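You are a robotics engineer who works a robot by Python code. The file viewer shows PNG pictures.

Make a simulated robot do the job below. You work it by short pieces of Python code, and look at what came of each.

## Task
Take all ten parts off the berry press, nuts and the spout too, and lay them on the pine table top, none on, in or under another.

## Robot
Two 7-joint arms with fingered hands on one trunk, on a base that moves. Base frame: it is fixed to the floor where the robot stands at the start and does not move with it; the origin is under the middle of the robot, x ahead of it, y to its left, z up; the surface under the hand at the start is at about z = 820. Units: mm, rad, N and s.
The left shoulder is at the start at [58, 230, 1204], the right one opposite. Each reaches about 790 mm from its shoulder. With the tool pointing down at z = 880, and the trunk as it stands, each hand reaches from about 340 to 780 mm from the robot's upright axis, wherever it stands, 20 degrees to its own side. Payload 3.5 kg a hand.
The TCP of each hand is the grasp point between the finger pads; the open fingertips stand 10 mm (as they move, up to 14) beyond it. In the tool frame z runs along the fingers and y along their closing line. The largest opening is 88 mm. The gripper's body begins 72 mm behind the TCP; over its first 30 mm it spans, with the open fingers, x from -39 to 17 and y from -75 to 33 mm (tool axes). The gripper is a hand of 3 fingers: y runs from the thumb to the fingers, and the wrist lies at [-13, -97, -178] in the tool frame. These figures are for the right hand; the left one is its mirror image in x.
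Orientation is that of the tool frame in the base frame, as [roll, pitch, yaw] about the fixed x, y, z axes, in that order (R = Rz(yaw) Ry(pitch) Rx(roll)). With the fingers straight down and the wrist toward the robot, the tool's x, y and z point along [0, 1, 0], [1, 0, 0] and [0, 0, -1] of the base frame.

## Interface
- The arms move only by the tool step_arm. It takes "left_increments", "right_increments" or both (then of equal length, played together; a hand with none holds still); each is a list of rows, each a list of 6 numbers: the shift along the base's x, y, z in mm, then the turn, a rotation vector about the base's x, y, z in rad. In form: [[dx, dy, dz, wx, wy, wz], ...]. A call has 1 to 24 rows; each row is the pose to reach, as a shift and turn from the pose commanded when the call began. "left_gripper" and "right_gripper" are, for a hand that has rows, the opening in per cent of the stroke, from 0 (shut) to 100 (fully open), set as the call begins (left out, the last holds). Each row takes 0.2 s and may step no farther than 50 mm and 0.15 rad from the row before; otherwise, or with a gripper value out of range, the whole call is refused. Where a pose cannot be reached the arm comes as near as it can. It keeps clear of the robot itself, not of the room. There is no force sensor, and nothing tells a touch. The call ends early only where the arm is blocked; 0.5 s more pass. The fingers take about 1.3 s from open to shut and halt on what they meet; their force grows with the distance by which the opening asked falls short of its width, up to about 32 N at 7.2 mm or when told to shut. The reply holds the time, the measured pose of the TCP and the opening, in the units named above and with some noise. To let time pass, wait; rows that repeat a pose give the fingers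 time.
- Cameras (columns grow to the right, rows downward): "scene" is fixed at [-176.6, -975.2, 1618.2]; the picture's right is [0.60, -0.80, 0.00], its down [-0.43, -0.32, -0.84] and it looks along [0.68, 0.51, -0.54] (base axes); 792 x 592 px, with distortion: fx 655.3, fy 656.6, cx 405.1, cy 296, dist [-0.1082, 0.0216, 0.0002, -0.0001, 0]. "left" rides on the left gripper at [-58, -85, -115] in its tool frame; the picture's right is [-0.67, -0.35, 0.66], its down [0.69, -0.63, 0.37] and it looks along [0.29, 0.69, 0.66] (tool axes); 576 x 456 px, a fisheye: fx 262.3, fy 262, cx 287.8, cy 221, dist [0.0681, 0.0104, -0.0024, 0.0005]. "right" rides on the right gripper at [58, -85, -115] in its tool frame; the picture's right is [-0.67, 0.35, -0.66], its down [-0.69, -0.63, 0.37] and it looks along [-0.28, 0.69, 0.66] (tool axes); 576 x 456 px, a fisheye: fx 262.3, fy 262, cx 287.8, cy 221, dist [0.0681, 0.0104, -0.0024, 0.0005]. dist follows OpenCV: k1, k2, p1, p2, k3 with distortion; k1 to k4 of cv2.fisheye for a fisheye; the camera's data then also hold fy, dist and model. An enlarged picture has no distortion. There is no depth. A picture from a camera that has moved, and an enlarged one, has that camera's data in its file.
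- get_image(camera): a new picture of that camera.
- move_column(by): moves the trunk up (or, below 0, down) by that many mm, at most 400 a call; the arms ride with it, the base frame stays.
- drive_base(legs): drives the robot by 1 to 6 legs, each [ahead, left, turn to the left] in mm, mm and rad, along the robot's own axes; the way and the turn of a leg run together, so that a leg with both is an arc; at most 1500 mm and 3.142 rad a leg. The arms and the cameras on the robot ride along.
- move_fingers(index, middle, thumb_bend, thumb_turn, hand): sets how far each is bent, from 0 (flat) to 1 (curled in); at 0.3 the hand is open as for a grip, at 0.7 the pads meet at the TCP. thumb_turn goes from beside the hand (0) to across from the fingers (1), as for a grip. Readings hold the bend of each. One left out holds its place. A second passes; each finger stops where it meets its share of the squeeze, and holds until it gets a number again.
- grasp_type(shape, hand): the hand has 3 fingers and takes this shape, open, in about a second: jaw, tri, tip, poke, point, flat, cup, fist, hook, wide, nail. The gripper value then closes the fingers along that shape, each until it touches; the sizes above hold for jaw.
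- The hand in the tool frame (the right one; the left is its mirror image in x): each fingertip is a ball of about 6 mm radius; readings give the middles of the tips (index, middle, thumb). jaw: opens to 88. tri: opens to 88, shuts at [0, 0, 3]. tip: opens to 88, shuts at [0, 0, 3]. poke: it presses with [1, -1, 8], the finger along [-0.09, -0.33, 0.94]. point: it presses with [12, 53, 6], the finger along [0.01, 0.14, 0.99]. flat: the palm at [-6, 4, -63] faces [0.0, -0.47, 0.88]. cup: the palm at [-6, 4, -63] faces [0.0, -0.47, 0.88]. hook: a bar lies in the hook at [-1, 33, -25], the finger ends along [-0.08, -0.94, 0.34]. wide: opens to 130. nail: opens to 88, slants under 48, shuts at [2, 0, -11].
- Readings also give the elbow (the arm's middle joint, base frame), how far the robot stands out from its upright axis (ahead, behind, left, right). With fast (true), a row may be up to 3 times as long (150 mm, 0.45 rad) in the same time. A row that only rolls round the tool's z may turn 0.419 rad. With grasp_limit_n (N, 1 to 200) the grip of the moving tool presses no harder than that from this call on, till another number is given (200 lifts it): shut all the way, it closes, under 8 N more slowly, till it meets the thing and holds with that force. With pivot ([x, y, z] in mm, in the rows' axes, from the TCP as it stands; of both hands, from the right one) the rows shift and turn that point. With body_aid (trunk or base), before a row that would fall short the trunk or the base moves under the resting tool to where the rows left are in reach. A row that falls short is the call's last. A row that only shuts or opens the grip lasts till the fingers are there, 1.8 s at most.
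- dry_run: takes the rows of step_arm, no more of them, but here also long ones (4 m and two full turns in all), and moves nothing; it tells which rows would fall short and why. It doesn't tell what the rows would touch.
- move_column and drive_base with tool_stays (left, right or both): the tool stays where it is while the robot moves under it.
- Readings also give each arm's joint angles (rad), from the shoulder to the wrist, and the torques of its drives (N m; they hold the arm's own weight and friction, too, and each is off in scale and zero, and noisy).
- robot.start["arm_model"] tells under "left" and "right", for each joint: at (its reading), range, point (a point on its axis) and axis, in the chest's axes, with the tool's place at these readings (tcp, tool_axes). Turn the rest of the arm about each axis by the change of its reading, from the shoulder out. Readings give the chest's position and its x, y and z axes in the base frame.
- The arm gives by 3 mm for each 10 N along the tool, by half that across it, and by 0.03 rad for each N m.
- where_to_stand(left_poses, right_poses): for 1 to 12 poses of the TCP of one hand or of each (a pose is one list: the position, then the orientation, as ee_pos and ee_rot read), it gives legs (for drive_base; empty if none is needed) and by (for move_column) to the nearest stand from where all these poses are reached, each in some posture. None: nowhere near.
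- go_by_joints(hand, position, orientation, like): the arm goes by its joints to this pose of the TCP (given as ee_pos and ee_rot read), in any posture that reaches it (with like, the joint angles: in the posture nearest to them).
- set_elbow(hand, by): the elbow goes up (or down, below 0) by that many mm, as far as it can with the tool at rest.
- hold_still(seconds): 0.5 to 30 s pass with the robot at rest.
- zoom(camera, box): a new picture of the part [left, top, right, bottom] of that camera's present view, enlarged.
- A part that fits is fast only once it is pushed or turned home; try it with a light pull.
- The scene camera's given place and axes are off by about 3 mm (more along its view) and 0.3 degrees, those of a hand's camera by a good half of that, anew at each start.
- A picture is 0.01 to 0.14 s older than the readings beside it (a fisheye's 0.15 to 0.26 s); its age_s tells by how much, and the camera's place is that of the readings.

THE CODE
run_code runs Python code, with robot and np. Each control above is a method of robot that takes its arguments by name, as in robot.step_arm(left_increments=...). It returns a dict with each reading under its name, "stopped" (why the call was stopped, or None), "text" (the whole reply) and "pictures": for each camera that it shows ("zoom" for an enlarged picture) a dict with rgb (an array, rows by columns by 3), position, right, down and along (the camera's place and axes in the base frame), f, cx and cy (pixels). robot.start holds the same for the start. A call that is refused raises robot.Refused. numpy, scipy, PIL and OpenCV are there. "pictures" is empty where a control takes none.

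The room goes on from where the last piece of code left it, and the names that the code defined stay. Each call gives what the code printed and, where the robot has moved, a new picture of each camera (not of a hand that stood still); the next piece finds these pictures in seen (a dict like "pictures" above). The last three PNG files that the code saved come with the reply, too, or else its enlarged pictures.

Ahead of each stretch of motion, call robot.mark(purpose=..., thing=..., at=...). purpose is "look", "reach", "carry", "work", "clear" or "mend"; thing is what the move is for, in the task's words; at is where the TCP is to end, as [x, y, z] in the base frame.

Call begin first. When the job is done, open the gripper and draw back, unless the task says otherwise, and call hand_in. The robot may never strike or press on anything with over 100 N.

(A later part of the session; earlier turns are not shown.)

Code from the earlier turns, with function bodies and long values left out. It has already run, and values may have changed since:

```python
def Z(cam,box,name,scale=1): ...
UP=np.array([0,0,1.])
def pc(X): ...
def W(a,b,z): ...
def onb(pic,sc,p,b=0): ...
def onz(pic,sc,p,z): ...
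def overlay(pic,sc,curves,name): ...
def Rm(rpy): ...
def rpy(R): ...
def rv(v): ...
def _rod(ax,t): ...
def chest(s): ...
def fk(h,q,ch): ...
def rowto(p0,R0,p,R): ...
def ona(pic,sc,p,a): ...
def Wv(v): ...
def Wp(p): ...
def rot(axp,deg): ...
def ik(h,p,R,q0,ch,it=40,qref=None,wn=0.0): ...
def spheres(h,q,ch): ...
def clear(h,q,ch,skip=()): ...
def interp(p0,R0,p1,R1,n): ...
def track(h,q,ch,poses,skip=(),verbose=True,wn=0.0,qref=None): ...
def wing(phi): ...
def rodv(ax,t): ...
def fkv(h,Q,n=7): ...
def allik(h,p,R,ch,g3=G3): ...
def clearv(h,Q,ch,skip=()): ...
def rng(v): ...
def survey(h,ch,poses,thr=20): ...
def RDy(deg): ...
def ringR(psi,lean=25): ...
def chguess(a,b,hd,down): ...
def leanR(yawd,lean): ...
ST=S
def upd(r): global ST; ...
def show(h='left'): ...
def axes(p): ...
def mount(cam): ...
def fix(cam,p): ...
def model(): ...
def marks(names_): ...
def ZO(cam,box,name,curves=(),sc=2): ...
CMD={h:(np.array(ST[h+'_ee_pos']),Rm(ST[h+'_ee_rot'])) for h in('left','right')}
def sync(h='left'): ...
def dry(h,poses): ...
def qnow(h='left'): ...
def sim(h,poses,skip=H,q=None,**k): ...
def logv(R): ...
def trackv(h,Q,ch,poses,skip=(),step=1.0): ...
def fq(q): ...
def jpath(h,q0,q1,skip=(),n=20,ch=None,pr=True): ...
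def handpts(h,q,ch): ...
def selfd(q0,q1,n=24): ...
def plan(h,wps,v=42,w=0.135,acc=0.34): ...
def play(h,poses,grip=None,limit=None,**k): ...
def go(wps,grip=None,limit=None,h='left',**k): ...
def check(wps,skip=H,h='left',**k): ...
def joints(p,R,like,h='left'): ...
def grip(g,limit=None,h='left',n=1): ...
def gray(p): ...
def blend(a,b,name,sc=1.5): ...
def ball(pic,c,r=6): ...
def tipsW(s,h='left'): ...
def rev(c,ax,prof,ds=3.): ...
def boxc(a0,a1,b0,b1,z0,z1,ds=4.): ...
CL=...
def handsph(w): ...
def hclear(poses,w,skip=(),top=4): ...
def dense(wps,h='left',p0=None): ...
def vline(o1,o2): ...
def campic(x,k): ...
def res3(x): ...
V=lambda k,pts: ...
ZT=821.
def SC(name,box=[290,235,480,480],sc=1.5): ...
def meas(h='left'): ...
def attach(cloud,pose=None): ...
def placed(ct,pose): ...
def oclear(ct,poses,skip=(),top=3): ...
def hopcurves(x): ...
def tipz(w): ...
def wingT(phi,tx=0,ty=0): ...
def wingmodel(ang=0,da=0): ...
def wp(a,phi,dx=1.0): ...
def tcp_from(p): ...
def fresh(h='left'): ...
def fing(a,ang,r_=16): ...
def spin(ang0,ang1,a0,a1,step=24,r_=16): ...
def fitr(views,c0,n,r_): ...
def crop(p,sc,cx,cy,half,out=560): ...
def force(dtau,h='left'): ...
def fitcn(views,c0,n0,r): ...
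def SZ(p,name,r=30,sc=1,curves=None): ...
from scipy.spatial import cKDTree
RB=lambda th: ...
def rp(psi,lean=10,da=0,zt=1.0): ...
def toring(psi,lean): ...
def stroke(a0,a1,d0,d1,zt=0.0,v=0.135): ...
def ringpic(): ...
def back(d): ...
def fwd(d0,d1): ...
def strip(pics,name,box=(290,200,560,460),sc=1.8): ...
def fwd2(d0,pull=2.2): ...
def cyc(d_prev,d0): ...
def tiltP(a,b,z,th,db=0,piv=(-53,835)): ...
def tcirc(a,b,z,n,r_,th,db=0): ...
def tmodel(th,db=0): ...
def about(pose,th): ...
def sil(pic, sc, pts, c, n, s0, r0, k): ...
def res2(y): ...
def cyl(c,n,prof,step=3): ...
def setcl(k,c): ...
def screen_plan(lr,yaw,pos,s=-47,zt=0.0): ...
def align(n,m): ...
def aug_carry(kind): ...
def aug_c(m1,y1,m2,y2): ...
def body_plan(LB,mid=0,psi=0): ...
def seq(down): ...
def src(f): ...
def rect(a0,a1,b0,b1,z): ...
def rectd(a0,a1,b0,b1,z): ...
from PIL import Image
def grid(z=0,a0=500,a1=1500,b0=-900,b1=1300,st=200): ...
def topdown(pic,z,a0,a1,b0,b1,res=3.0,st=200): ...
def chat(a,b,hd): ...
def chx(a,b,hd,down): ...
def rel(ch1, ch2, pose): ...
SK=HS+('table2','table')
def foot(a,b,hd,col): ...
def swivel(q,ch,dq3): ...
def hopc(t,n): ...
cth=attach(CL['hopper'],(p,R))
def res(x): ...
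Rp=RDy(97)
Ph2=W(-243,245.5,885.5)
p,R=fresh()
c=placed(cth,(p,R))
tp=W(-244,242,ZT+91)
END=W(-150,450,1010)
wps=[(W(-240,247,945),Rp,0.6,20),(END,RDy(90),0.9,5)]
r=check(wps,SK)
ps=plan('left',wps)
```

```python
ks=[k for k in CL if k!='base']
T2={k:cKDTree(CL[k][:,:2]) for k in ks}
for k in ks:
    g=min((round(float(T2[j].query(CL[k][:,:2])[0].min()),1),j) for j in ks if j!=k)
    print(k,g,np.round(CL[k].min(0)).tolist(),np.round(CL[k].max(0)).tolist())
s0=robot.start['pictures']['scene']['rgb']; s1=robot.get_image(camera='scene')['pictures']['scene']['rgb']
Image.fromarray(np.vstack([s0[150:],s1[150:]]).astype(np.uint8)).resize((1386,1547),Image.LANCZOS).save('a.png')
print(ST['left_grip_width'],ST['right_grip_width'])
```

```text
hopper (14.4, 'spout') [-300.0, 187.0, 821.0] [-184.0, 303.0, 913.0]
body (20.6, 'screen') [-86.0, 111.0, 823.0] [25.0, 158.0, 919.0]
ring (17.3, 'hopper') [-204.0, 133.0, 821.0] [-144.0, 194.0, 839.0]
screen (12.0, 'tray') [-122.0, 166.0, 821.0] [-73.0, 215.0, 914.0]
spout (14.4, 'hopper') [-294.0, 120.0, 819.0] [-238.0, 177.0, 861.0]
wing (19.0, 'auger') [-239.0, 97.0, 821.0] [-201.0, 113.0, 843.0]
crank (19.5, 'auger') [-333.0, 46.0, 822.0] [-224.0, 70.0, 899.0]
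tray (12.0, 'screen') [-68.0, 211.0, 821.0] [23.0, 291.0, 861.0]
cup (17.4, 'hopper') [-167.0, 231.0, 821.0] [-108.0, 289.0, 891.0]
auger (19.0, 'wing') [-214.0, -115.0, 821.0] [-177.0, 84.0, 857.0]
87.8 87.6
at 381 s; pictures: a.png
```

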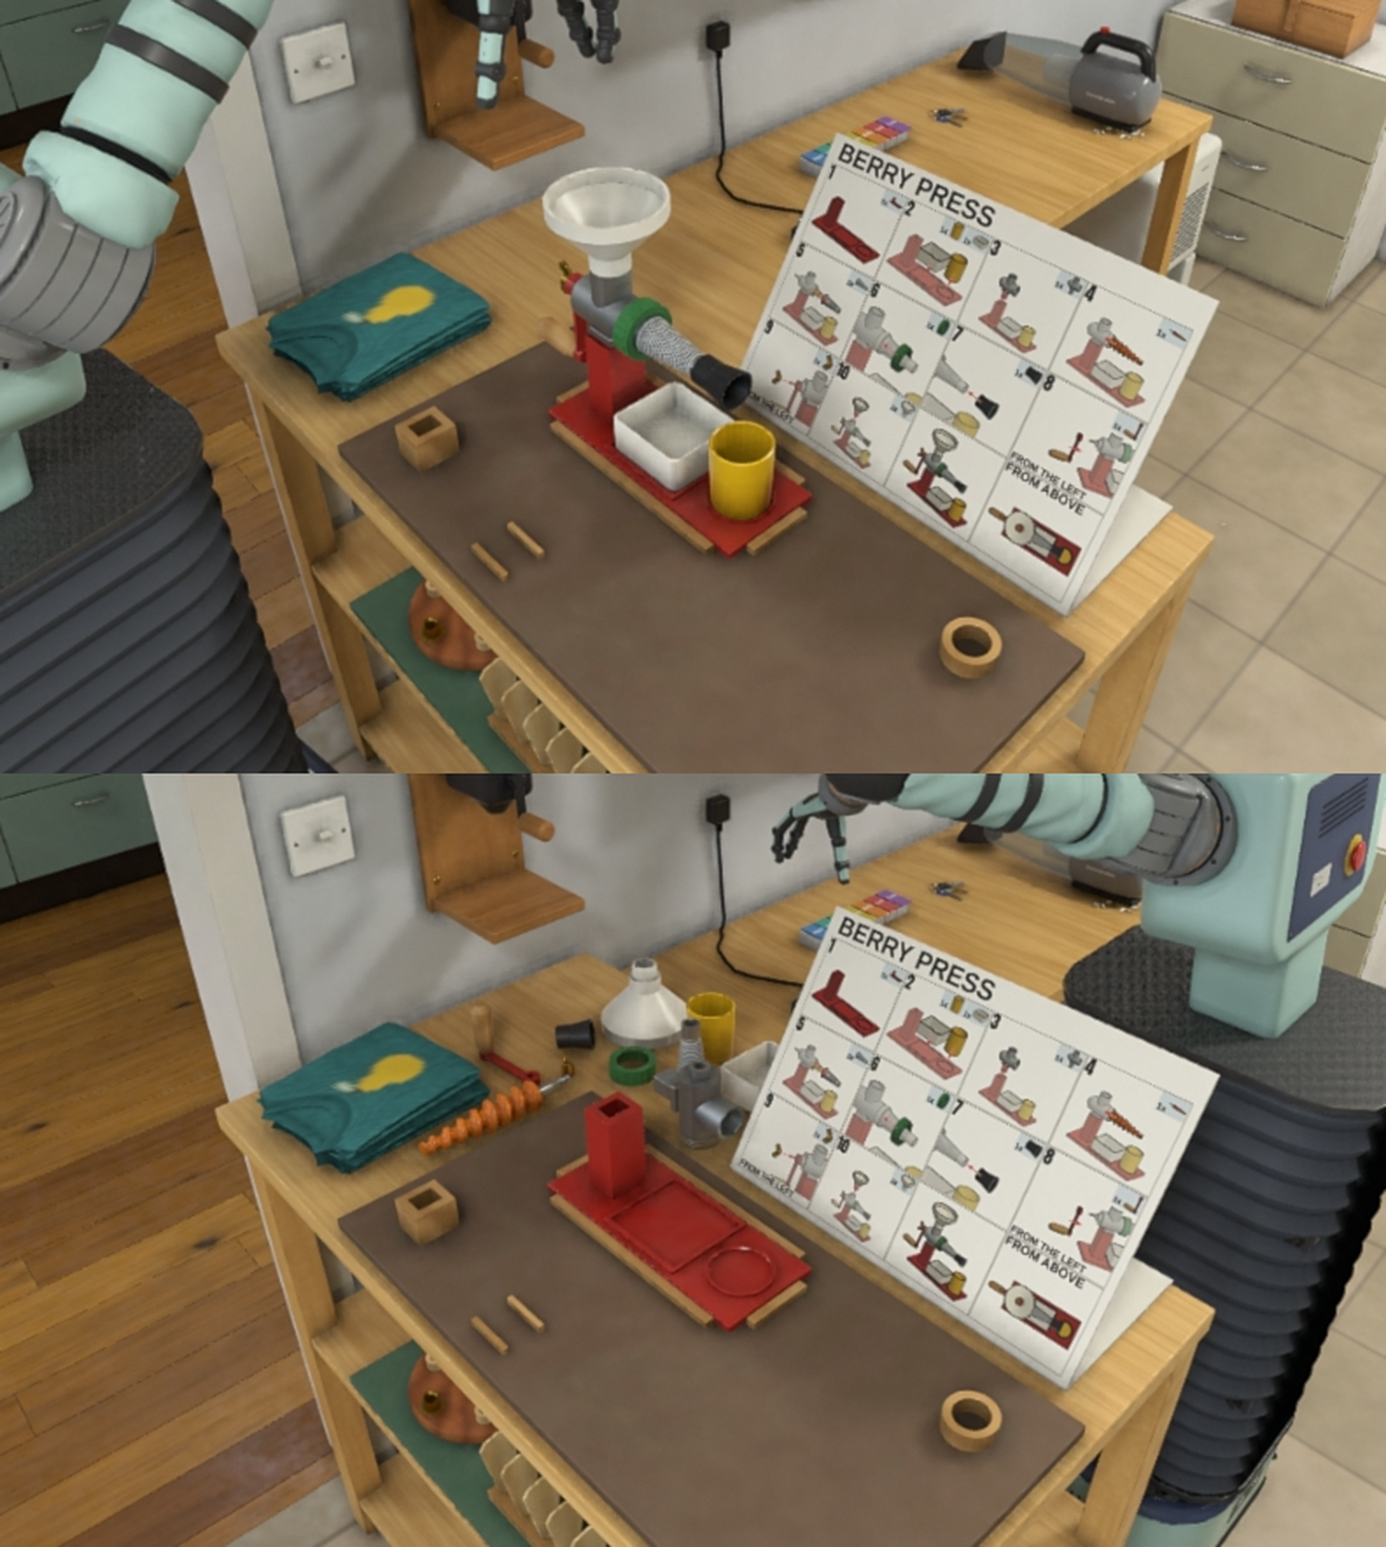

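Request:
hand_in()

```text
Handed in.
```

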